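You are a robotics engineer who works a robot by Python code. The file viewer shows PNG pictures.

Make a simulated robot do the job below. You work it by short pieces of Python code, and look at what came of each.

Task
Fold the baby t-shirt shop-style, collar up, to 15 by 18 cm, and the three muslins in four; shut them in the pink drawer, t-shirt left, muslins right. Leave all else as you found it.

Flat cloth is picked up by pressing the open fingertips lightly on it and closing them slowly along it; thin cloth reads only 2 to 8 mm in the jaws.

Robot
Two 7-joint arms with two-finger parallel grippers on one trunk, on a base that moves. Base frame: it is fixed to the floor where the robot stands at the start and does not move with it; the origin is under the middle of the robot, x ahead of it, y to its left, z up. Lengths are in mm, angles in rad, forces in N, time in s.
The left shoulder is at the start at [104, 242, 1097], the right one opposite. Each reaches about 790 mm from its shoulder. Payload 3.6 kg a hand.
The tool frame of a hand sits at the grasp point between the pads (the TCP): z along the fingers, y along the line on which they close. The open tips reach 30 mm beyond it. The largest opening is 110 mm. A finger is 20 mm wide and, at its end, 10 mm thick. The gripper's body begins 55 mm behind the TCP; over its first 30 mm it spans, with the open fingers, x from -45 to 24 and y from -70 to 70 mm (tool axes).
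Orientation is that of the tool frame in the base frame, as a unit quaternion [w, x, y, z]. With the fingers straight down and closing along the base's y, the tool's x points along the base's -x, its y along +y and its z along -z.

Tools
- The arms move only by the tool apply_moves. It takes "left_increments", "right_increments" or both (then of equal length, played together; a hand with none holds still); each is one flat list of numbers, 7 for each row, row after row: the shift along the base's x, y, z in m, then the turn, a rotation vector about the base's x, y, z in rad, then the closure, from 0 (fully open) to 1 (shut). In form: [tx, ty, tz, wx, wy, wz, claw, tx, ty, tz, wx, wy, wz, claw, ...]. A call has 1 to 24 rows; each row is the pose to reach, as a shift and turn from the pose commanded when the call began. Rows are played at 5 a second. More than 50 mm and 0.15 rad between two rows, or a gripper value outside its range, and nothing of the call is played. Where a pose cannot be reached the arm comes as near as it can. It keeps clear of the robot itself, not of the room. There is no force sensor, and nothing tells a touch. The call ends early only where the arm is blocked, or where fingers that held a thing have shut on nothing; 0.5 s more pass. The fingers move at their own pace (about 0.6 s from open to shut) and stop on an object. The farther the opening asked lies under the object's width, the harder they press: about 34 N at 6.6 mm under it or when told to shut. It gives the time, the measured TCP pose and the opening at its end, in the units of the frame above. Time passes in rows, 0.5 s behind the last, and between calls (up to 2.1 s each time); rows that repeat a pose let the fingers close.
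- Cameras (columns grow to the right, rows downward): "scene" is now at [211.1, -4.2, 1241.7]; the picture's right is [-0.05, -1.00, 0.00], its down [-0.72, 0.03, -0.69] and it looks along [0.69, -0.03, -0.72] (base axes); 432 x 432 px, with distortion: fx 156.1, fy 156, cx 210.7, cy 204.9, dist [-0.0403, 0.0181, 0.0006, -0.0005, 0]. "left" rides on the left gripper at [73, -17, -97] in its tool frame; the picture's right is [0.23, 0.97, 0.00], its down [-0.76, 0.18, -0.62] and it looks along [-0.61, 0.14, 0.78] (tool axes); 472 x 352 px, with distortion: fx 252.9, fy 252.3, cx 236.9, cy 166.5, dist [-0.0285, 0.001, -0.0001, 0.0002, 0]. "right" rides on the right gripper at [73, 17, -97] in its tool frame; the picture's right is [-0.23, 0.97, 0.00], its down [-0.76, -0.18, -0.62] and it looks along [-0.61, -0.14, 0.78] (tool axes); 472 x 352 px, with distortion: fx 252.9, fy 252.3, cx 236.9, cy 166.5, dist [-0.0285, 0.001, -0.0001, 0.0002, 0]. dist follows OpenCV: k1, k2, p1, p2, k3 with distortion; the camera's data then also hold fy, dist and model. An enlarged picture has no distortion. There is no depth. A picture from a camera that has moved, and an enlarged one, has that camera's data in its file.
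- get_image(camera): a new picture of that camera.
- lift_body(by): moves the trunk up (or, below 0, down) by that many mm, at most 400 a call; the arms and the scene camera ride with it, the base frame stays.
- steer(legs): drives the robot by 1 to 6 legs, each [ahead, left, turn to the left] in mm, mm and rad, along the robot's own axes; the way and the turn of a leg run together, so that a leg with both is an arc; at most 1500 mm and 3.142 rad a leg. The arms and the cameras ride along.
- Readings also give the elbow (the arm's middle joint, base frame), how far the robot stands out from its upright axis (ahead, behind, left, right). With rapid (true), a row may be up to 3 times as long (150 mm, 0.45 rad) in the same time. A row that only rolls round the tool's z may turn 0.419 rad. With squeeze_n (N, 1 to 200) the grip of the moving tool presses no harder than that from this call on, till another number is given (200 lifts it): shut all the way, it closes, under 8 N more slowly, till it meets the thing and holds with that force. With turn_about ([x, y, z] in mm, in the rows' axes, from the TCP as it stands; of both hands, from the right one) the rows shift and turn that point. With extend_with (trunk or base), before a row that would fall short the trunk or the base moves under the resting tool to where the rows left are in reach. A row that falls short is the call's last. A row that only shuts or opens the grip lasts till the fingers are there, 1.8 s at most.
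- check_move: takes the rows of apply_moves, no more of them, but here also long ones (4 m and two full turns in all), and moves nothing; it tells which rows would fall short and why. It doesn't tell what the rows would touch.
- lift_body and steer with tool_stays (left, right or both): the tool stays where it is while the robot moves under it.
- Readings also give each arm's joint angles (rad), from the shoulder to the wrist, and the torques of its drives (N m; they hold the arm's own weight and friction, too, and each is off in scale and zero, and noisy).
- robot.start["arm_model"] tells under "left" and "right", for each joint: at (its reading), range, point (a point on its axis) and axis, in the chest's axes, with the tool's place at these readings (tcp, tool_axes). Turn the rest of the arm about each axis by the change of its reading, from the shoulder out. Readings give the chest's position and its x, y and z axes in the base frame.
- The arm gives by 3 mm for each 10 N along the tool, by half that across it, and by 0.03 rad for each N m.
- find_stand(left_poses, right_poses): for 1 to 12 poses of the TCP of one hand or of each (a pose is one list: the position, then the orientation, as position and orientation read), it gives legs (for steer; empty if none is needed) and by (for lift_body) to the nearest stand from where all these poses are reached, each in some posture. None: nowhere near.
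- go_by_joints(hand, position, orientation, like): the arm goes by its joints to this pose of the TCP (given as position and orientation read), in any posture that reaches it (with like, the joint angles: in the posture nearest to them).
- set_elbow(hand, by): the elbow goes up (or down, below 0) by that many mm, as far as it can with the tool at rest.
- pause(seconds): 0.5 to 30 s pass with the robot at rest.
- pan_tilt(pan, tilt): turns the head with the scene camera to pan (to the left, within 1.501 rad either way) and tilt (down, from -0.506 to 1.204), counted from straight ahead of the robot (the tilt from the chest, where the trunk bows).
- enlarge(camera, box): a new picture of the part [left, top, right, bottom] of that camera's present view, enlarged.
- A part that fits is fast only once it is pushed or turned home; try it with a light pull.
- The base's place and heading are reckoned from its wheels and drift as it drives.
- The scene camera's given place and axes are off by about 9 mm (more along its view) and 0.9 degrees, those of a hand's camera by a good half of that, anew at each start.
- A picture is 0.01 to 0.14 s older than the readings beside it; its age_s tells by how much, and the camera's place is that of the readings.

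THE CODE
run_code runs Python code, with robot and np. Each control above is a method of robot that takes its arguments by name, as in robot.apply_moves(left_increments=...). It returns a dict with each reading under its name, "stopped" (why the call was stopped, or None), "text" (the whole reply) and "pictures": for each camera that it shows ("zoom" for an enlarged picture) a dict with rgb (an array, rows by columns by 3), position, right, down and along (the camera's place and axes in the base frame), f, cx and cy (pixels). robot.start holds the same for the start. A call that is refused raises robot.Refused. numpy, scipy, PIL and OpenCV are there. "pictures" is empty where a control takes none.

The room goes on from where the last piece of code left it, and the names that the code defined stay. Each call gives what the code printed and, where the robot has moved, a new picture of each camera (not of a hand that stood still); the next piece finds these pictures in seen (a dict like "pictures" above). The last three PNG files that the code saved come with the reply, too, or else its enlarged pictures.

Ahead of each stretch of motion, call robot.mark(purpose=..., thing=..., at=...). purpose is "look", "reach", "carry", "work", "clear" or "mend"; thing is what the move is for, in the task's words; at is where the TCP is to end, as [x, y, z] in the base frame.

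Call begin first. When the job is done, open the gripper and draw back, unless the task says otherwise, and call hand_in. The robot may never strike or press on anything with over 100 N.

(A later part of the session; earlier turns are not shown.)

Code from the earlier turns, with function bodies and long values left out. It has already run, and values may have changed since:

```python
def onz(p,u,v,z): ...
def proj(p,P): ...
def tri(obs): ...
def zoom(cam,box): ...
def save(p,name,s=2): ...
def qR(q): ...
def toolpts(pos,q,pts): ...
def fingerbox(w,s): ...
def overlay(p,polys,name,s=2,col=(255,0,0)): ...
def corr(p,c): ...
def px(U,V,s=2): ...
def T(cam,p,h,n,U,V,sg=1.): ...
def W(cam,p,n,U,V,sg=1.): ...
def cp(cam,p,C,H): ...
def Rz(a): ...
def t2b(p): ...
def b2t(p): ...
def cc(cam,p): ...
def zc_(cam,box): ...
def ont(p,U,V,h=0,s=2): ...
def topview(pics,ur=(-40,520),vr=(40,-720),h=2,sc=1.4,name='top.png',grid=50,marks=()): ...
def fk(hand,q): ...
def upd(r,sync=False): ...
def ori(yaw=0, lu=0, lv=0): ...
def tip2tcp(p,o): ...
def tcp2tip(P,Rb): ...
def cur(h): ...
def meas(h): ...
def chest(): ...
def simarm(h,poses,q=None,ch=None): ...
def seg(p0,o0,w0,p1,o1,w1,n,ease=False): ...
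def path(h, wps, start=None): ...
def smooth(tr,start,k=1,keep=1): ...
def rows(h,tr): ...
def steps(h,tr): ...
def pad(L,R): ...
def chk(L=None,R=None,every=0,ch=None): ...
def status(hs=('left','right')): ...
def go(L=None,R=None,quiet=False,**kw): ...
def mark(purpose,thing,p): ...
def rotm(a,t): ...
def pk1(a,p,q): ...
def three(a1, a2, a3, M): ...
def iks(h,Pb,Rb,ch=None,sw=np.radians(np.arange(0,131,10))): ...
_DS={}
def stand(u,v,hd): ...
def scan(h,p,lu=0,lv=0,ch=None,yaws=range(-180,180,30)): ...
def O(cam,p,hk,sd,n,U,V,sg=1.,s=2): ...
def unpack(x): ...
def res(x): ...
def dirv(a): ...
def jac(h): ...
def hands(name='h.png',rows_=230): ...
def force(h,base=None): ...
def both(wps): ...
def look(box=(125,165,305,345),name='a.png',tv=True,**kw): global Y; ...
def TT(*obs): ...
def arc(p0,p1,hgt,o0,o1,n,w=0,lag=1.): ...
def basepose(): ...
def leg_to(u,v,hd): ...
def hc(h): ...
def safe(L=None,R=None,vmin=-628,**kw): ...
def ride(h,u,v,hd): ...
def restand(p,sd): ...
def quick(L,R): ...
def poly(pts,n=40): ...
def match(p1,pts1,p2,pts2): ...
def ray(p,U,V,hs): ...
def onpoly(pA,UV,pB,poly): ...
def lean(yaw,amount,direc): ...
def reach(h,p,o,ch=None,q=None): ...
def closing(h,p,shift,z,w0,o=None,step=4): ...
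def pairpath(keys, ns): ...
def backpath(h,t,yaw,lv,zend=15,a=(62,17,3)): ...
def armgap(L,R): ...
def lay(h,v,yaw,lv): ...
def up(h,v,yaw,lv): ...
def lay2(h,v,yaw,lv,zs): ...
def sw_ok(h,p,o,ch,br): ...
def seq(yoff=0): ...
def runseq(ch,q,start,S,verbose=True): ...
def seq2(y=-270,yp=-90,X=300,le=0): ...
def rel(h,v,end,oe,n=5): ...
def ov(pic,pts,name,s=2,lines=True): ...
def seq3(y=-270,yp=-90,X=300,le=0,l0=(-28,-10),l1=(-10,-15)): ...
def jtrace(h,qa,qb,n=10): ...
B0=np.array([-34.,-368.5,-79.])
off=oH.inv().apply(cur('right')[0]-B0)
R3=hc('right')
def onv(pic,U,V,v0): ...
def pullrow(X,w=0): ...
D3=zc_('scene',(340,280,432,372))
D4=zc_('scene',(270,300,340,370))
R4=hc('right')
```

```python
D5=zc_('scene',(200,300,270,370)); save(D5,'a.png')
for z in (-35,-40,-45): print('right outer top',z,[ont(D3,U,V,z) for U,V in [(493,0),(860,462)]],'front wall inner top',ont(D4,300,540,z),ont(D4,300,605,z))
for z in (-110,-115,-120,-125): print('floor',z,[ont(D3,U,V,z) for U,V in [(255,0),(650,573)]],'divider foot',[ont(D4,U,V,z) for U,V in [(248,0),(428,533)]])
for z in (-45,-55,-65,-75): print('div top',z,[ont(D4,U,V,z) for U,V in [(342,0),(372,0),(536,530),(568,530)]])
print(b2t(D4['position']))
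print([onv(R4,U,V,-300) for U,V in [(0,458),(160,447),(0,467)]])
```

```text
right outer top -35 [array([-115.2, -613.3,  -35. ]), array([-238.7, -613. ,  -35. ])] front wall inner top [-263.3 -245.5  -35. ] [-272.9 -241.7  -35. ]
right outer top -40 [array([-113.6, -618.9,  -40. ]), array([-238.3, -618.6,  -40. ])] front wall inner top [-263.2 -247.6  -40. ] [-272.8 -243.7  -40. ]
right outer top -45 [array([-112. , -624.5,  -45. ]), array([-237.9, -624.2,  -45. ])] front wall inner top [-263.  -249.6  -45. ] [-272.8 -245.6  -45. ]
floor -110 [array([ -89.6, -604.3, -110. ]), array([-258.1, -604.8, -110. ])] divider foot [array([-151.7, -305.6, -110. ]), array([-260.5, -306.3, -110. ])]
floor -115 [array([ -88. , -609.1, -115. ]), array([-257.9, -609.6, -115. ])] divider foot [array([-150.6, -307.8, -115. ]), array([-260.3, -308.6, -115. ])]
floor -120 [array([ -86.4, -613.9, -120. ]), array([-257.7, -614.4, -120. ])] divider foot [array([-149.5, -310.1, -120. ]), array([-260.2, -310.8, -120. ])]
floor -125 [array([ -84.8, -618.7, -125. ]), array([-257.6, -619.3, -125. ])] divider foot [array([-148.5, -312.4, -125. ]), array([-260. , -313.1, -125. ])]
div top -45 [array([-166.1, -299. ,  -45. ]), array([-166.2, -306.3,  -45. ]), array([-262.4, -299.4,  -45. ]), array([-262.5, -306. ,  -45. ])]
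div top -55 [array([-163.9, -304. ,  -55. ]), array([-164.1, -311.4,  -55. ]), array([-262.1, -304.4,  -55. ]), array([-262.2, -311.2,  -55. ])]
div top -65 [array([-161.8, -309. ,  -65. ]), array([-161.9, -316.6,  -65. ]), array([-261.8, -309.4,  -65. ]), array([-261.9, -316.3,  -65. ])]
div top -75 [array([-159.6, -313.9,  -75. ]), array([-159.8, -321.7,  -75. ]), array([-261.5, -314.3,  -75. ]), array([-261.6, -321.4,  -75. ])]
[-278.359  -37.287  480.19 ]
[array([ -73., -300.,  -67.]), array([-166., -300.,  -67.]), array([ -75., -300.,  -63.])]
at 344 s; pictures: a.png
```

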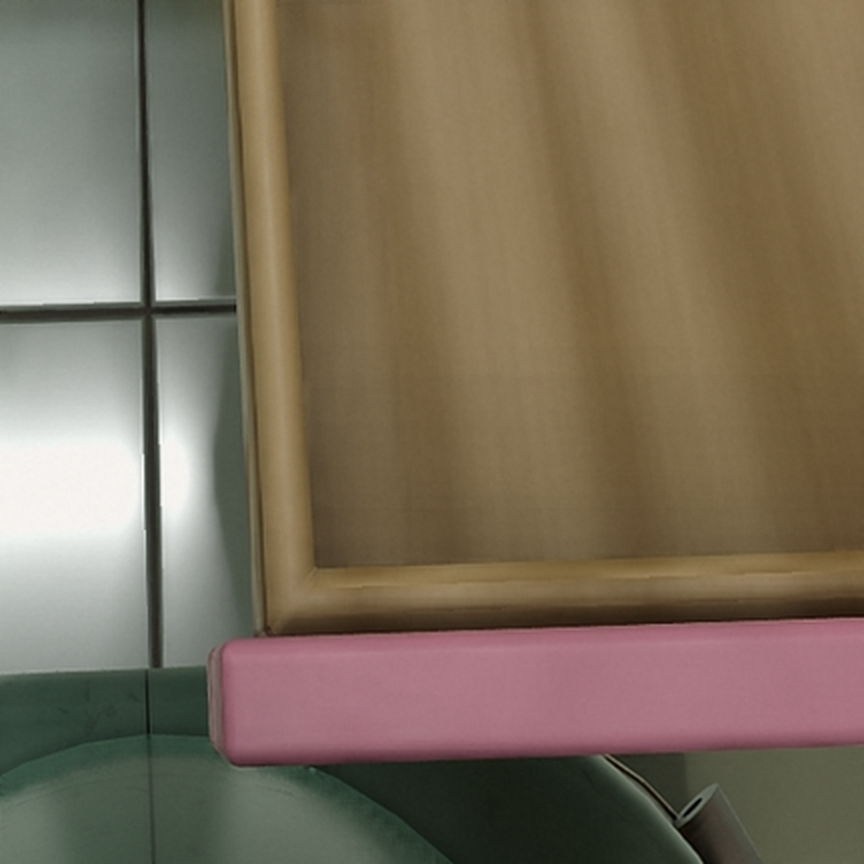

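```python
p0,o0=cur('right')
R=path('right',[(p0+[2,0,0],None,25,1),((-326,-374,-62),ori(-270,-3,-21),25,1),((-324,-402,-18),ori(-270,0,-27),25,2),((-270,-422,20),ori(-270,8,-22),28,2),((-150,-380,50),ori(-270,8,-12),32,3),((10,-240,65),ori(-270,3,-3),38,5),((135,-105,58),ori(-270,0,0),42,5),((157,-87,42),ori(-270,0,0),42,2)])
R=R[:3]+smooth(R[3:],R[2][0],2,1)
chk(R=R,every=3)
```

```text
right 21 rows; step 43 mm 0.082 rad | err max 0.1 elbow v min -590 z min 201 end [ -66. -269.  234.] [ 1.48  0.07 -1.09  0.94 -2.84  2.13  1.6 ] dq max 0.58
    [-326. -365.  -91.] [ 1.19  1.87 -2.27  2.46 -2.65  0.51  2.34] [-432. -584.  347.] 0.0
    [-314. -400.  -19.] [ 0.77  2.1  -1.69  2.41 -1.31  0.5   1.18] [-433. -564.  433.] 0.0
    [-229. -406.   29.] [ 0.63  2.02 -1.06  2.4  -1.53  0.98  1.58] [-392. -571.  430.] 0.1
    [-118. -351.   53.] [ 0.6   1.35 -0.46  2.29 -2.2   1.93  1.77] [-310. -580.  255.] 0.1
    [ -22. -268.   62.] [ 1.14  0.88 -0.87  2.05 -2.64  2.34  1.72] [-183. -502.  201.] 0.1
    [  60. -186.   62.] [ 1.35  0.54 -1.05  1.68 -2.78  2.36  1.7 ] [-107. -412.  209.] 0.0
    [ 130. -112.   56.] [ 1.46  0.21 -1.1   1.22 -2.84  2.24  1.65] [ -71. -315.  226.] 0.0
every row is in reach
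at 344 s; pictures: scene
```

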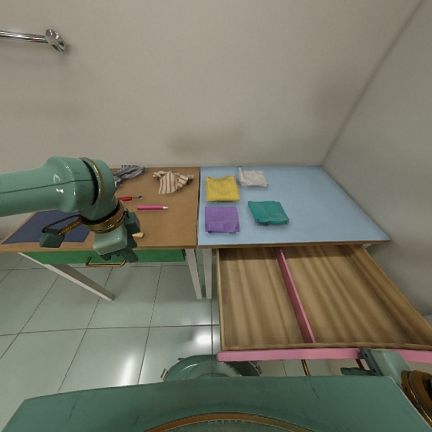

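```python
R=path('right',[(p0+[2,0,0],None,25,1),((-326,-374,-64),ori(-270,-1,-20),25,1),((-326,-405,-42),ori(-270,2,-18),25,1),((-320,-440,-14),ori(-270,7,-15),25,1),((-270,-465,15),ori(-270,8,-8),28,2),((-150,-430,42),ori(-270,0,-4),32,3),((10,-260,62),ori(-270,0,-3),38,6),((135,-108,58),ori(-270,0,0),42,5),((157,-87,42),ori(-270,0,0),42,2)])
R=R[:3]+smooth(R[3:],R[2][0],2,1)
chk(R=R,every=2)
```

```text
right 22 rows; step 40 mm 0.101 rad | err max 0.1 elbow v min -591 z min 211 end [ -65. -271.  238.] [ 1.5   0.08 -1.14  0.94 -2.78  2.1   1.64] dq max 0.35
    [-326. -365.  -91.] [ 1.19  1.87 -2.27  2.46 -2.65  0.51  2.34] [-432. -584.  347.] 0.0
    [-326. -405.  -42.] [ 0.85  2.04 -1.79  2.47 -1.98  0.55  1.79] [-435. -570.  413.] 0.0
    [-293. -450.   -1.] [ 0.8   2.11 -1.46  2.44 -1.79  0.87  1.61] [-432. -562.  439.] 0.0
    [-229. -452.   24.] [ 0.8   2.03 -1.19  2.42 -1.86  1.09  1.72] [-414. -571.  422.] 0.0
    [-155. -424.   40.] [ 0.8   1.81 -0.94  2.4  -2.02  1.33  1.87] [-375. -587.  375.] 0.1
    [ -97. -373.   49.] [ 0.83  1.43 -0.73  2.31 -2.28  1.81  1.85] [-309. -584.  280.] 0.0
    [ -43. -317.   55.] [ 1.05  1.09 -0.84  2.18 -2.53  2.15  1.78] [-231. -543.  223.] 0.1
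    [   9. -259.   60.] [ 1.23  0.84 -0.98  1.98 -2.65  2.26  1.77] [-165. -491.  211.] 0.0
    [  60. -199.   60.] [ 1.36  0.59 -1.08  1.72 -2.72  2.28  1.76] [-113. -428.  214.] 0.0
    [ 109. -140.   58.] [ 1.45  0.35 -1.14  1.4  -2.76  2.24  1.72] [ -79. -356.  226.] 0.0
    [145. -99.  50.] [ 1.49  0.15 -1.15  1.08 -2.78  2.15  1.66] [ -66. -294.  236.] 0.0
every row is in reach
at 344 s; pictures: scene
```

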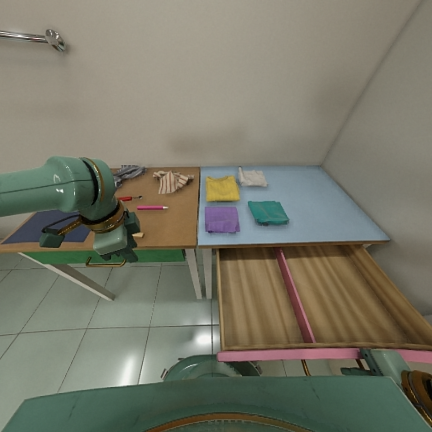

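```python
R=[(p,o,23. if i<4 else w) for i,(p,o,w) in enumerate(R)]
mark('clear','pink drawer handle',R[4][0]); safe(R=R[:5],squeeze_n=200)
mark('reach','purple muslin',(157,-87,1)); safe(R=R[5:])
R5=hc('right'); save(R5,'c.png')
look(box=(190,160,330,300),tv=False)
```

```text
t 346.0
right tip [-292.5 -448.9   -0.8] d [ 0.4  0.7 -0.1] rot 0.004 w 26.6 elb [-438. -563.  434.] q [ 0.84  2.11 -1.48  2.44 -1.81  0.9   1.61] tq [-0.2  8.9  1.3  1.5  0.   0.   0.2]
t 349.8
right tip [156.9 -86.4  41.5] d [-0.1  0.6 -0.5] rot 0.003 w 41.8 elb [ -59. -280.  266.] q [ 1.61  0.11 -1.39  0.94 -2.45  1.93  1.78] tq [18.8 -0.1  3.2  2.5 -0.2 -0.   0.2]
at 350 s; pictures: scene, right, c.png, a.png
```

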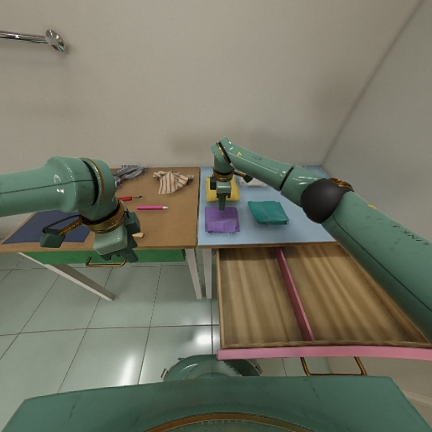

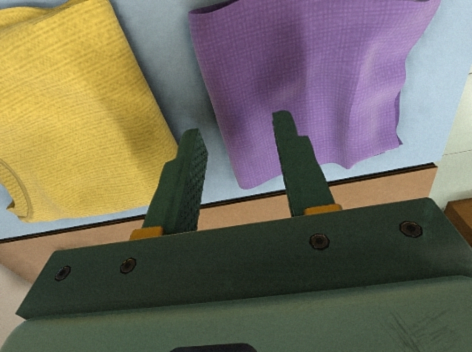

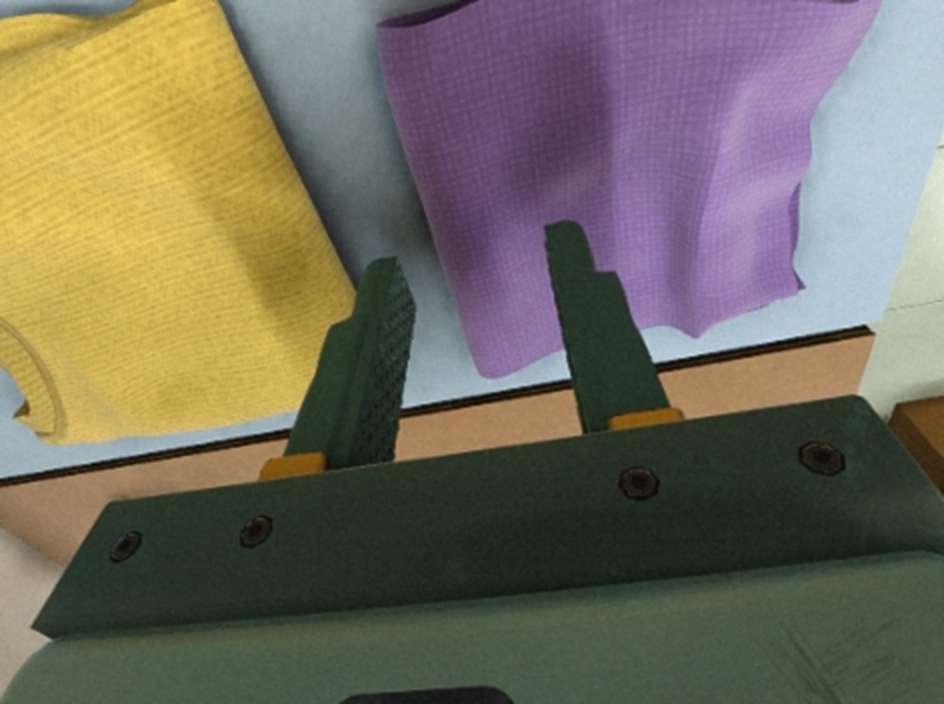

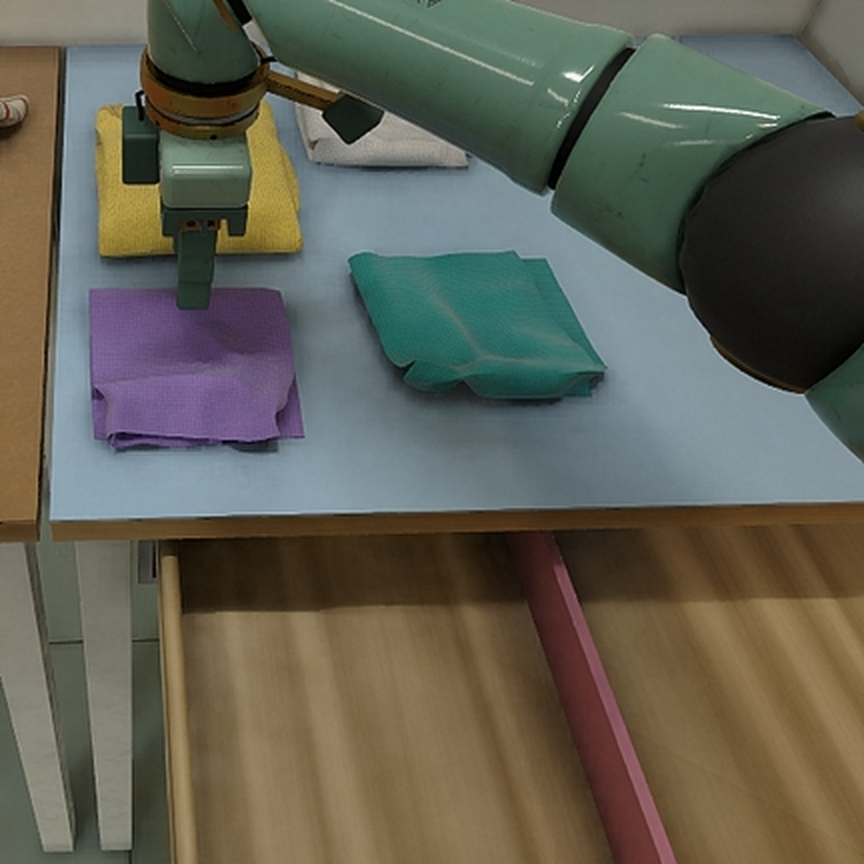

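```python
print('purple far edge',[ont(R5,U,V,6) for U,V in [(378,26),(425,200),(478,372)]])
print('shirt edge',[ont(R5,U,V,10) for U,V in [(218,0),(290,150),(355,290)]])
print('purple near',[ont(R5,U,V,3) for U,V in [(880,0),(803,288),(697,338)]])
print('table left edge',[ont(R5,U,V,0) for U,V in [(0,480),(870,325)]])
print(TT((R5,378,26),(Y,278,290)),TT((R5,480,374),(Y,90,289)))
```

```text
purple far edge [array([ 169.8, -151.5,    6. ]), array([172. , -98.6,   6. ]), array([172.7, -15.8,   6. ])]
shirt edge [array([ 208.5, -168. ,   10. ]), array([ 207.6, -126.2,   10. ]), array([207.5, -71.6,  10. ])]
purple near [array([  31.8, -126.3,    3. ]), array([ 37.8, -28.2,   3. ]), array([ 78.1, -11.2,   3. ])]
table left edge [array([468.3,  12.2,   0. ]), array([4.3, 1.1, 0. ])]
(array([ 170. , -150.9,    6.1]), [0.7, 0.7]) (array([170.6, -19.5,  10.6]), [0.7, 0.7])
at 350 s; pictures: none, as the robot has not moved
```

```python
oP=ori(-270,3,0); pP=np.array([158.,-84,1.5])
R=path('right',[((158,-84,14),oP,44,2),(pP,oP,44,2)])+closing('right',pP,(-16,0,0),1.5,44,oP)
mark('reach','purple muslin',R[-1][0]); safe(R=R)
R6=hc('right'); save(R6,'c.png')
```

```text
t 352.8
right tip [144.1 -82.3   7.3] d [2.1 1.7 5.8] rot 0.007 w 9.6 elb [ -63. -274.  247.] q [ 1.55  0.09 -1.4   0.9  -2.43  1.9   1.77] tq [10.6 -0.7  0.1  1.3  0.6  0.5  0.1]
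at 353 s; pictures: scene, right, c.png
```

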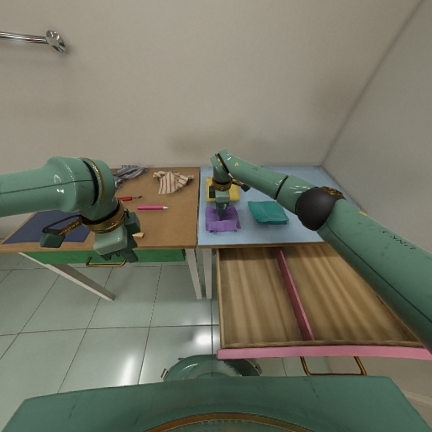

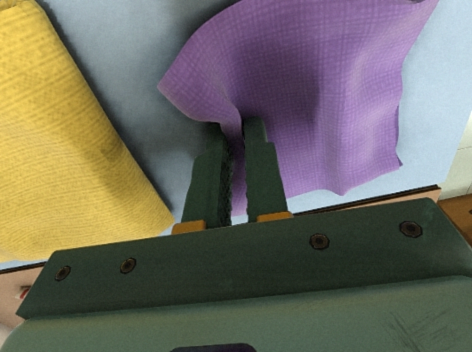

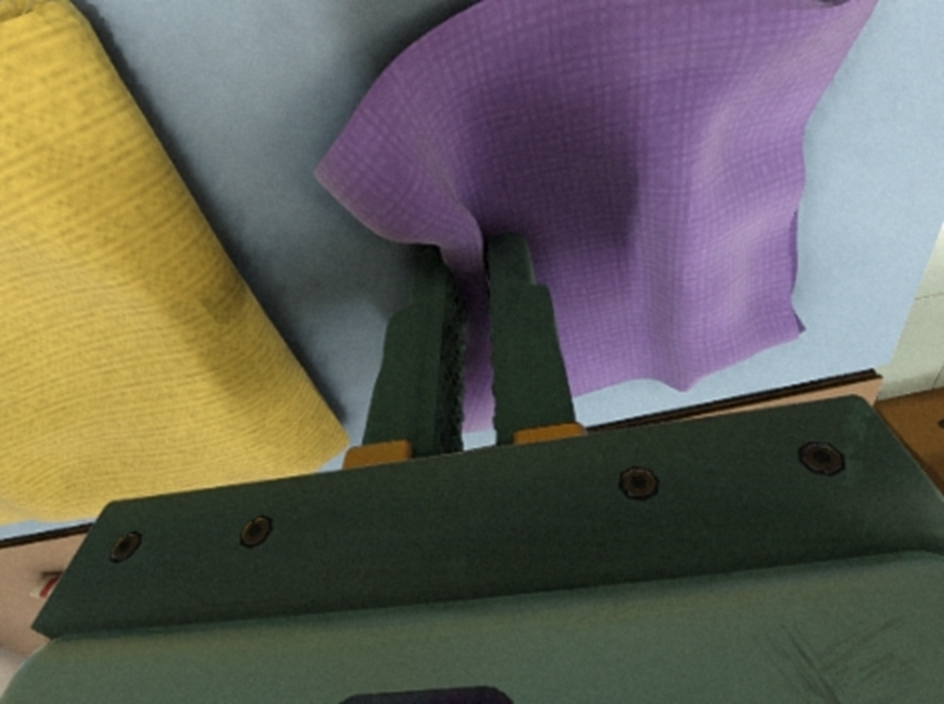

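```python
R=path('right',[((136,-85,35),oP,0,2),((112,-92,100),ori(-270,0,0),0,3),((80,-115,150),None,0,3),((40,-160,165),None,0,3)])
R=smooth(R,cur('right')[0],1,1)
mark('carry','purple muslin',(-50,-530,-95)); safe(R=R)
R7=hc('right'); save(R7,'c.png'); look(box=(190,130,330,270),tv=False)
```

```text
t 355.5
right tip [  40.3 -158.9  164.7] d [ 0.3  1.1 -0.3] rot 0.006 w 9.6 elb [ -83. -413.  319.] q [ 1.77  0.55 -1.32  1.75 -2.37  2.26  1.97] tq [16.6  0.2  4.2 -0.1 -0.   0.   0.1]
at 356 s; pictures: scene, right, c.png, a.png
```

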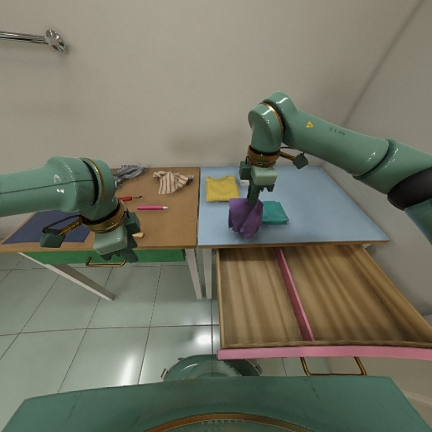

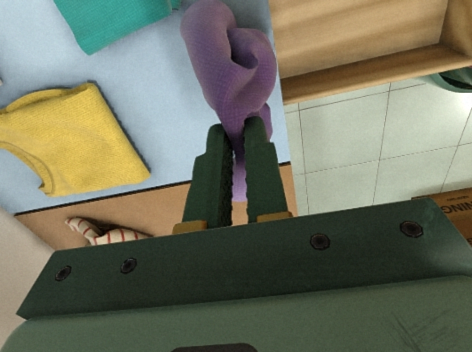

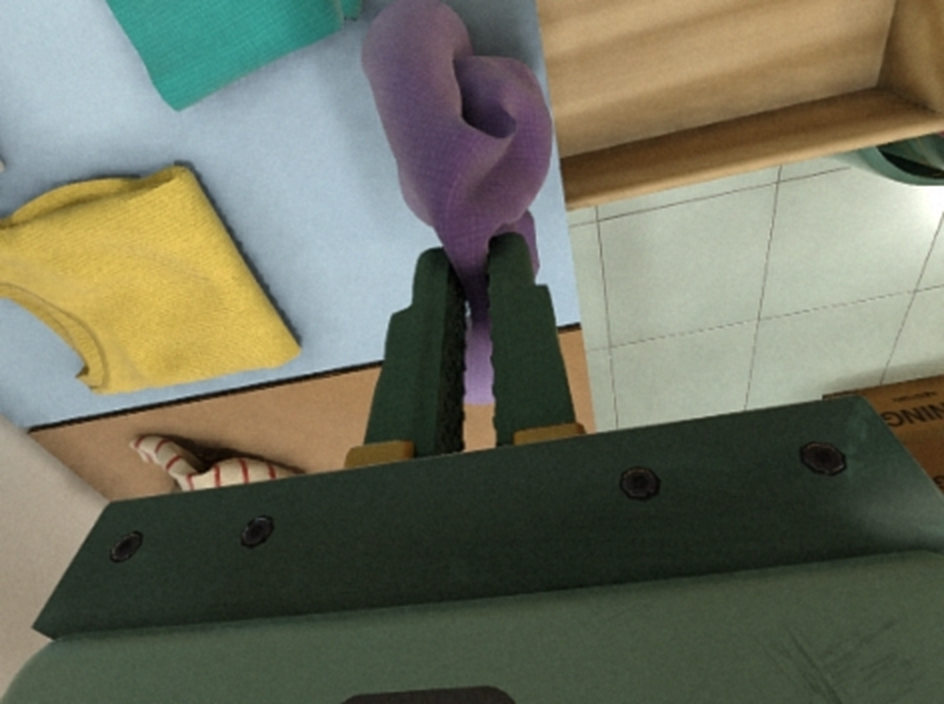

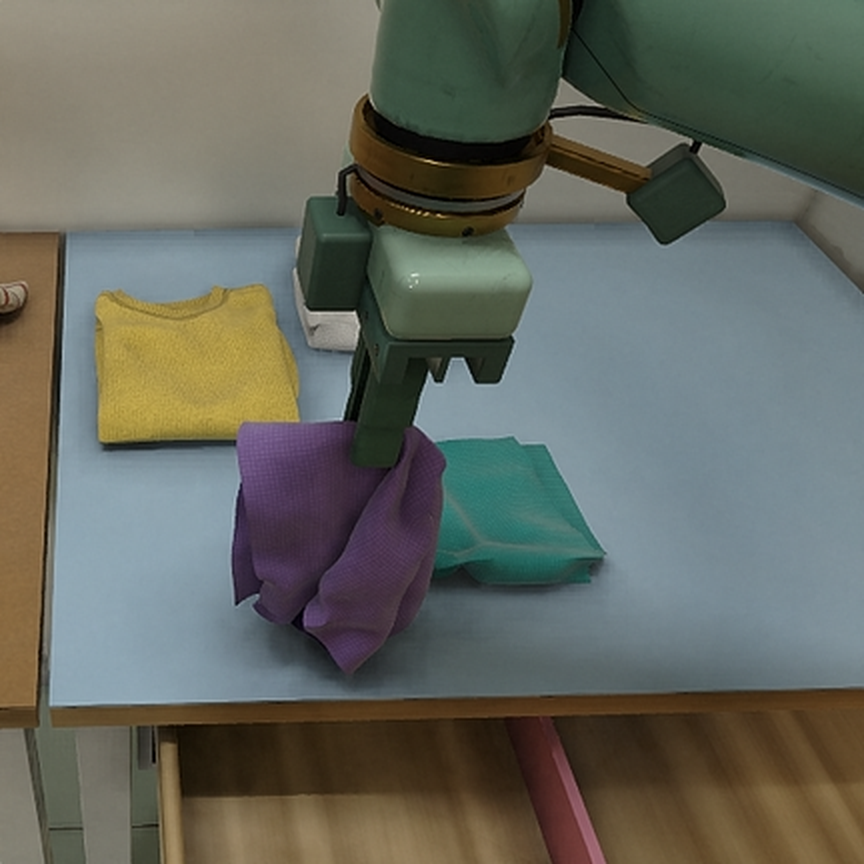

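```python
def onu(pic,U,V,u0):
    c=b2t(pic['position']); b=ont(pic,U,V,-300.); d=b-c; return (c+d*(u0-c[0])/d[0]).round()
for u0 in (25,40,55): print(u0,[onu(Y,U,V,u0) for U,V in [(348,675),(236,603),(240,423),(445,455),(430,580),(292,625)]])
oU=ori(-270,0,0)
R=path('right',[((-40,-290,160),oU,0,4),((-130,-440,125),oU,0,5),((-205,-520,75),ori(-270,0,-4),0,3),((-228,-540,38),ori(-270,0,-4),0,2)])
R=smooth(R,cur('right')[0],2,1)
Rl=path('right',[((-215,-540,22),ori(-270,0,-4),0,1),((-150,-534,-8),ori(-270,-5,-2),0,4),((-85,-528,-62),ori(-270,-14,0),0,5),((-48,-526,-93),ori(-270,-20,0),0,3)],start=R[-1])
chk(R=R+Rl,every=2)
```

```text
25 [array([  25., -177.,  -16.]), array([  25., -103.,   60.]), array([ 25., -93., 195.]), array([  25., -190.,  172.]), array([  25., -205.,   77.]), array([  25., -136.,   38.])]
40 [array([  40., -183.,  -40.]), array([  40., -106.,   39.]), array([ 40., -96., 180.]), array([  40., -198.,  157.]), array([  40., -213.,   58.]), array([  40., -141.,   16.])]
55 [array([  55., -190.,  -65.]), array([  55., -109.,   18.]), array([ 55., -99., 166.]), array([  55., -205.,  142.]), array([  55., -221.,   38.]), array([  55., -146.,   -6.])]
right 27 rows; step 39 mm 0.035 rad | err max 0.0 elbow v min -592 z min 301 end [-335. -589.  301.] [ 1.53  1.55 -2.01  1.86 -2.26  0.68  2.01] dq max 0.14
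    [  20. -193.  164.] [ 1.76  0.67 -1.31  1.88 -2.36  2.27  1.97] [-102. -446.  316.] 0.0
    [ -20. -257.  161.] [ 1.72  0.92 -1.27  2.09 -2.32  2.27  1.94] [-152. -506.  313.] 0.0
    [ -58. -320.  153.] [ 1.67  1.17 -1.23  2.23 -2.26  2.22  1.86] [-217. -554.  312.] 0.0
    [ -94. -380.  139.] [ 1.61  1.44 -1.21  2.32 -2.2   2.1   1.74] [-296. -584.  319.] 0.0
    [-133. -439.  121.] [ 1.54  1.72 -1.25  2.35 -2.13  1.93  1.6 ] [-378. -591.  336.] 0.0
    [-179. -492.   92.] [ 1.51  1.98 -1.4   2.32 -2.02  1.68  1.42] [-455. -578.  355.] 0.0
    [-216. -529.   56.] [ 1.5   2.11 -1.57  2.26 -1.98  1.5   1.29] [-491. -564.  362.] 0.0
    [-215. -540.   22.] [ 1.51  2.06 -1.69  2.2  -2.    1.38  1.31] [-481. -569.  354.] 0.0
    [-182. -537.    7.] [ 1.54  1.97 -1.73  2.16 -2.04  1.32  1.41] [-455. -579.  343.] 0.0
    [-150. -534.   -8.] [ 1.56  1.87 -1.78  2.11 -2.08  1.25  1.5 ] [-428. -586.  333.] 0.0
    [-124. -532.  -30.] [ 1.57  1.8  -1.85  2.06 -2.11  1.11  1.61] [-406. -589.  324.] 0.0
    [ -98. -529.  -51.] [ 1.57  1.72 -1.91  2.01 -2.16  0.98  1.73] [-382. -592.  317.] 0.0
    [ -73. -527.  -72.] [ 1.56  1.63 -1.97  1.94 -2.2   0.83  1.86] [-358. -592.  309.] 0.0
    [ -48. -526.  -93.] [ 1.53  1.55 -2.01  1.86 -2.26  0.68  2.01] [-335. -589.  301.] 0.0
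every row is in reach
at 356 s; pictures: scene
```

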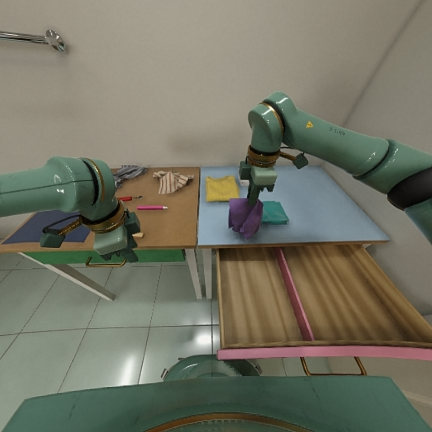

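```python
R=path('right',[((-40,-290,165),oU,0,4),((-130,-440,135),oU,0,5),((-198,-520,90),ori(-270,0,-4),0,3),((-218,-540,48),ori(-270,0,-4),0,2)])
R=smooth(R,cur('right')[0],2,1)
safe(R=R)
R8=hc('right'); save(R8,'c.png'); look(box=(280,230,432,382),tv=False)
```

```text
t 359.7
right tip [-218.2 -539.8   47.7] d [-0.2  0.2 -0.3] rot 0.005 w 9.6 elb [-495. -563.  355.] q [ 1.56  2.11 -1.64  2.22 -2.    1.49  1.25] tq [-1.4  2.8  3.9  0.7 -0.1  0.1  0.1]
at 360 s; pictures: scene, right, c.png, a.png
```

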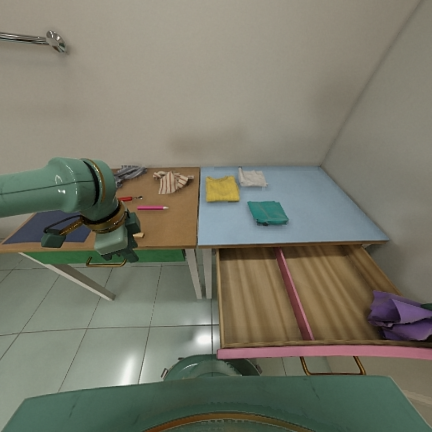

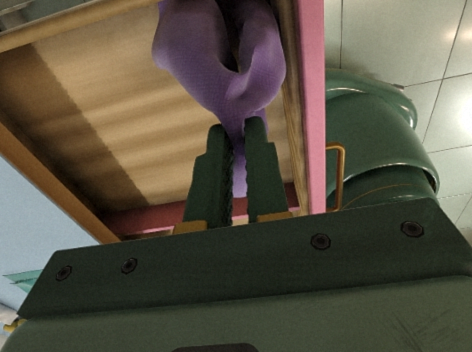

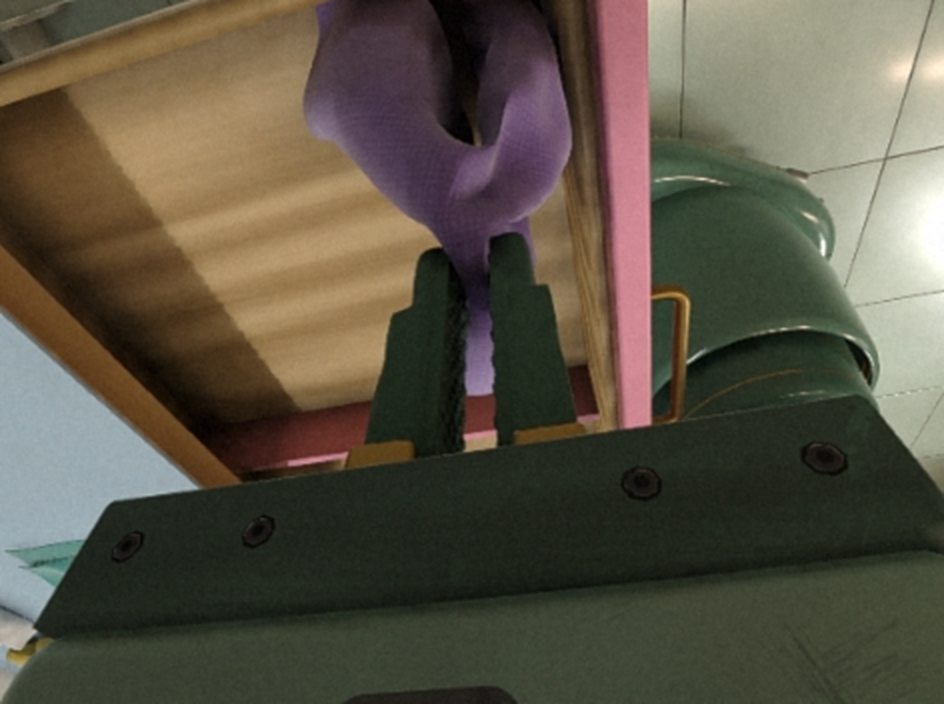

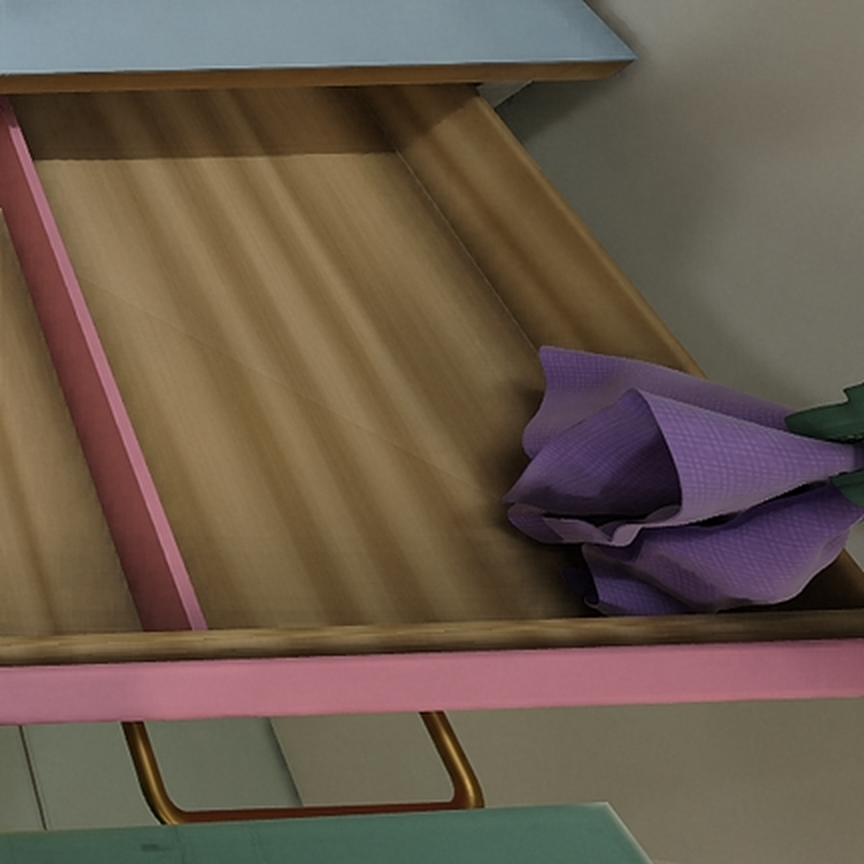

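```python
o4=ori(-270,0,-3)
pts=[(-214,-540,32),(-192,-537,14),(-162,-533,-1),(-132,-529,-16),(-106,-526,-32),(-83,-523,-48),(-64,-521,-62),(-48,-520,-71)]
R=[(np.array(p,float),ori(-270,0,-4*(1-i/7)),0.) for i,p in enumerate(pts)]
safe(R=R)
R9=hc('right'); save(R9,'c.png'); look(box=(290,220,432,362),tv=False)
```

```text
t 362.5
right tip [ -47.7 -519.7  -71.3] d [ 0.3  0.3 -0.3] rot 0.007 w 9.6 elb [-292. -582.  293.] q [ 1.51  1.41 -1.79  1.72 -2.05  1.25  1.58] tq [ 8.3  4.1  3.8  0.9 -0.1 -0.   0.1]
at 363 s; pictures: scene, right, c.png, a.png
```

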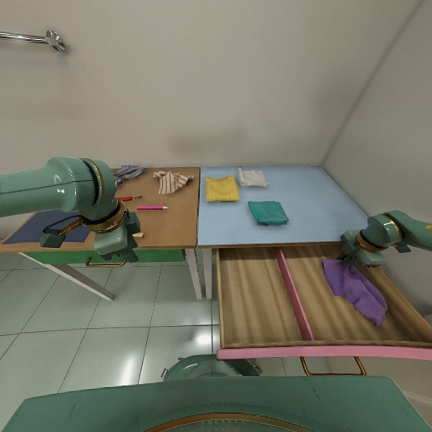

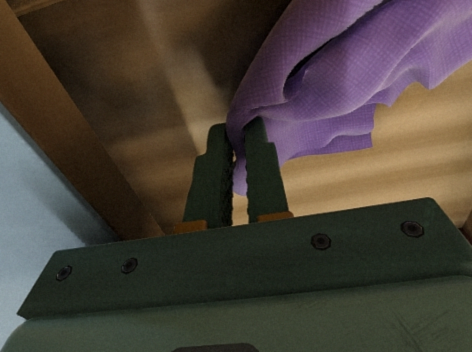

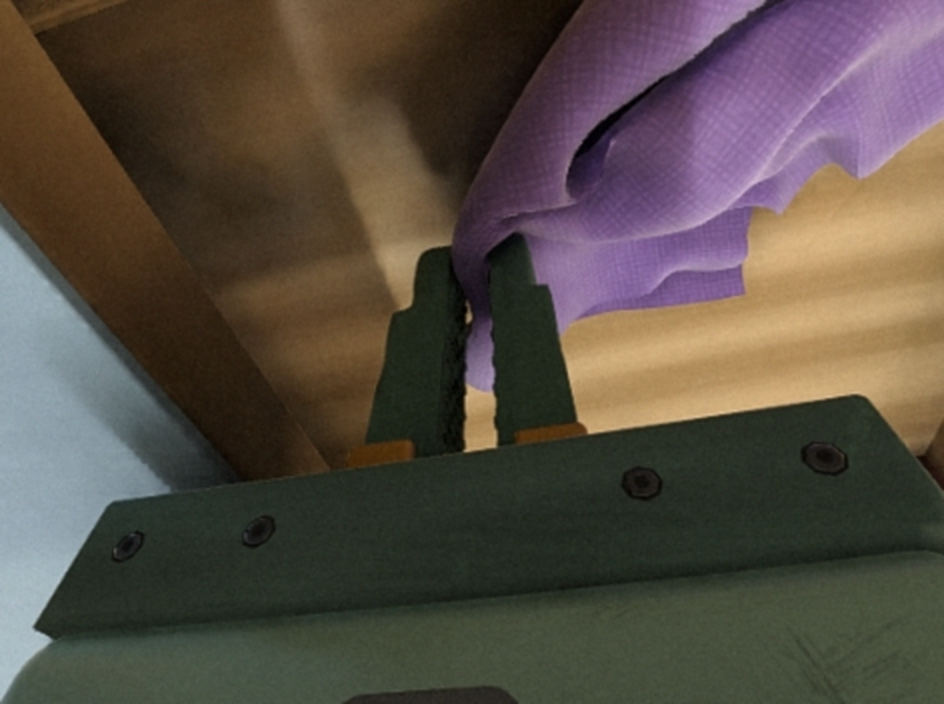

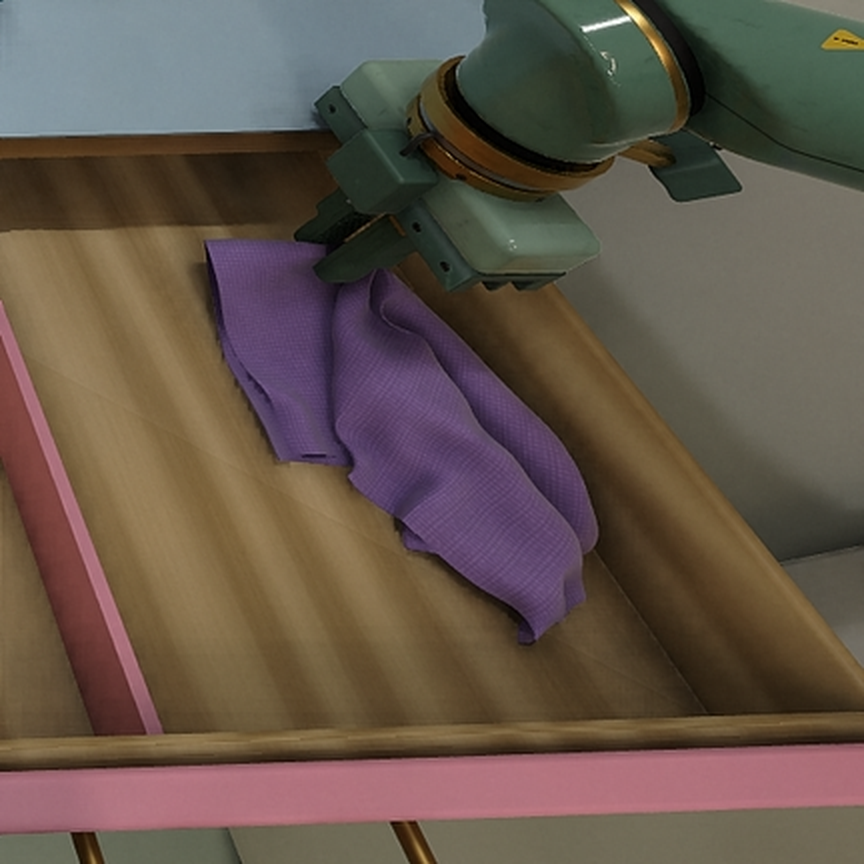

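```python
P1=zc_('scene',(315,250,395,330)); save(P1,'a.png')
topview([P1],ur=(-260,0),vr=(-400,-640),h=-108,sc=3.4,name='top.png',grid=20)
P2=zc_('right',(220,0,472,190)); save(P2,'c.png')
```

```text
at 363 s; pictures: a.png, top.png, c.png
```

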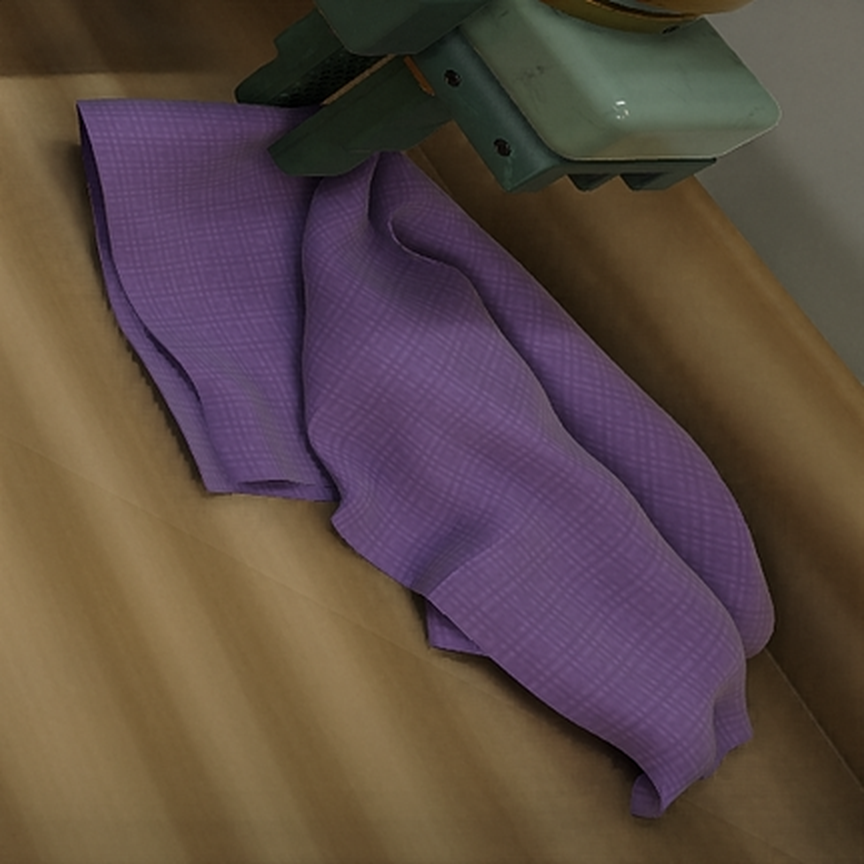

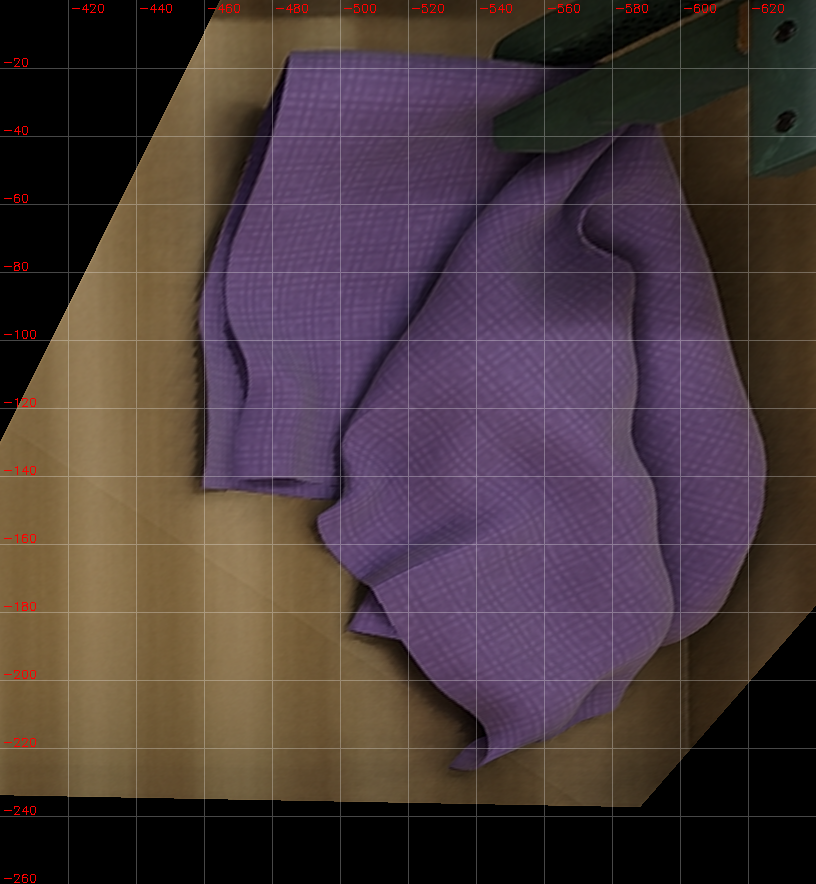

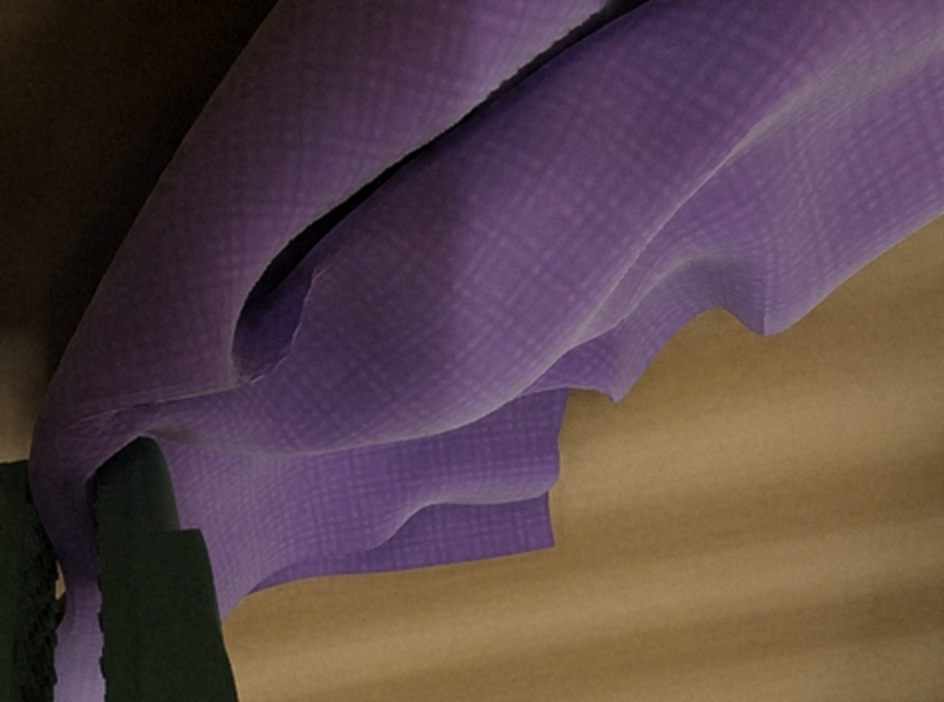

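```python
print(_DS['right'][[0,5,10,15,-1]])
R=path('right',[((-78,-500,-52),oU,0,2),((-95,-445,-42),oU,0,3),((-75,-412,-56),oU,0,2),((-52,-406,-70),oU,0,2)])
R=smooth(R,cur('right')[0],1,1)
mark('mend','purple muslin',R[-1][0]); safe(R=R)
R9=hc('right'); save(R9,'c.png'); P1=zc_('scene',(280,235,380,335)); save(P1,'a.png')
```

```text
[602.88  599.819 591.01  576.539 242.062]
t 364.8
right tip [ -51.9 -405.   -70.7] d [ 0.1  1.  -0.7] rot 0.002 w 9.6 elb [-252. -568.  282.] q [ 1.52  1.27 -1.83  1.97 -2.25  1.33  1.99] tq [ 9.5  2.9  3.9  1.6 -0.2  0.1  0. ]
at 365 s; pictures: scene, right, c.png, a.png
```

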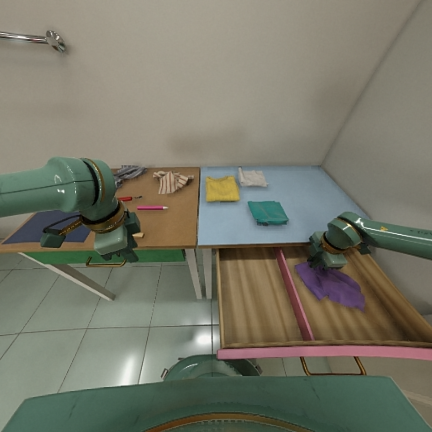

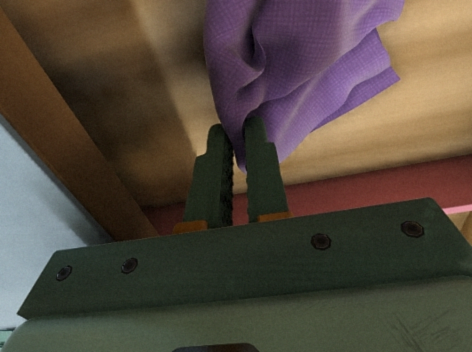

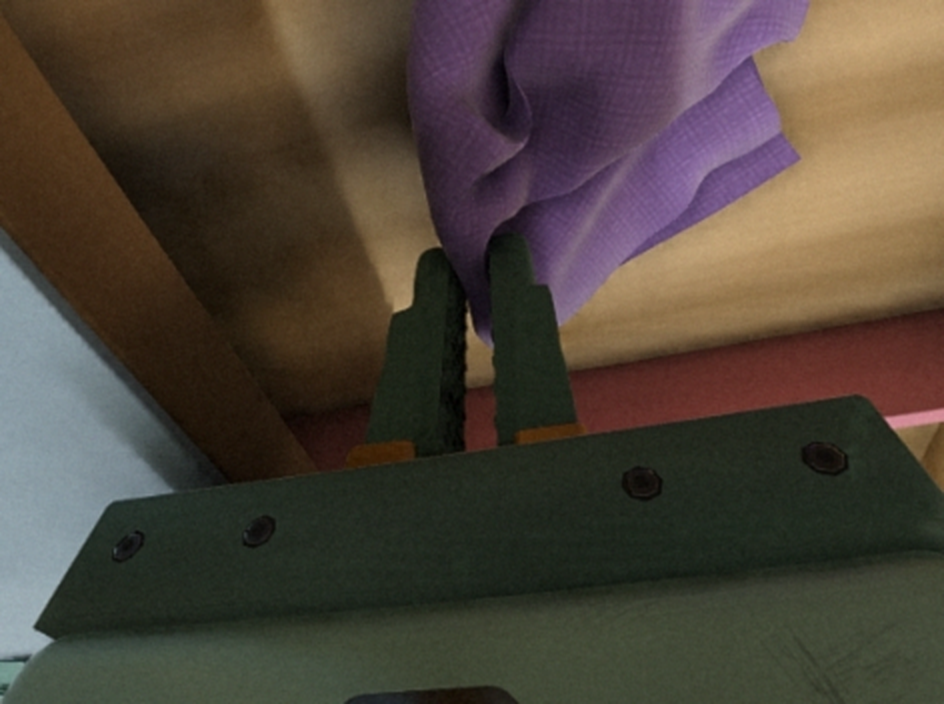

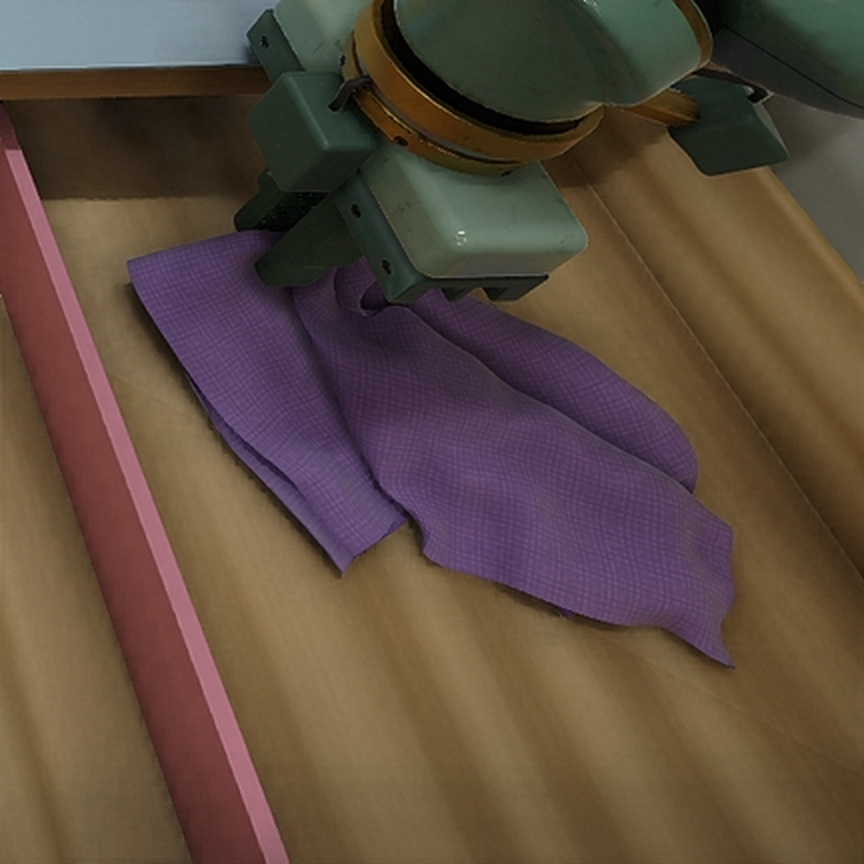

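```python
topview([P1],ur=(-240,0),vr=(-320,-600),h=-108,sc=3.4,name='top.png',grid=20)
P2=zc_('right',(190,0,420,175)); save(P2,'c.png')
P3=zc_('scene',(300,255,370,325)); im=P3['rgb'].astype(float); save(np.clip((im/255)**.75*1.35*255,0,255).astype(np.uint8),'b.png')
print(TT((P1,127,262),(R9,485,342)),TT((P1,344,574),(R9,801,158)))
```

```text
(array([ -43.1, -358.9,  -95.6]), [1.4, 1.4]) (array([-160.6, -402.3, -108.8]), [0.6, 0.6])
at 365 s; pictures: top.png, c.png, b.png
```

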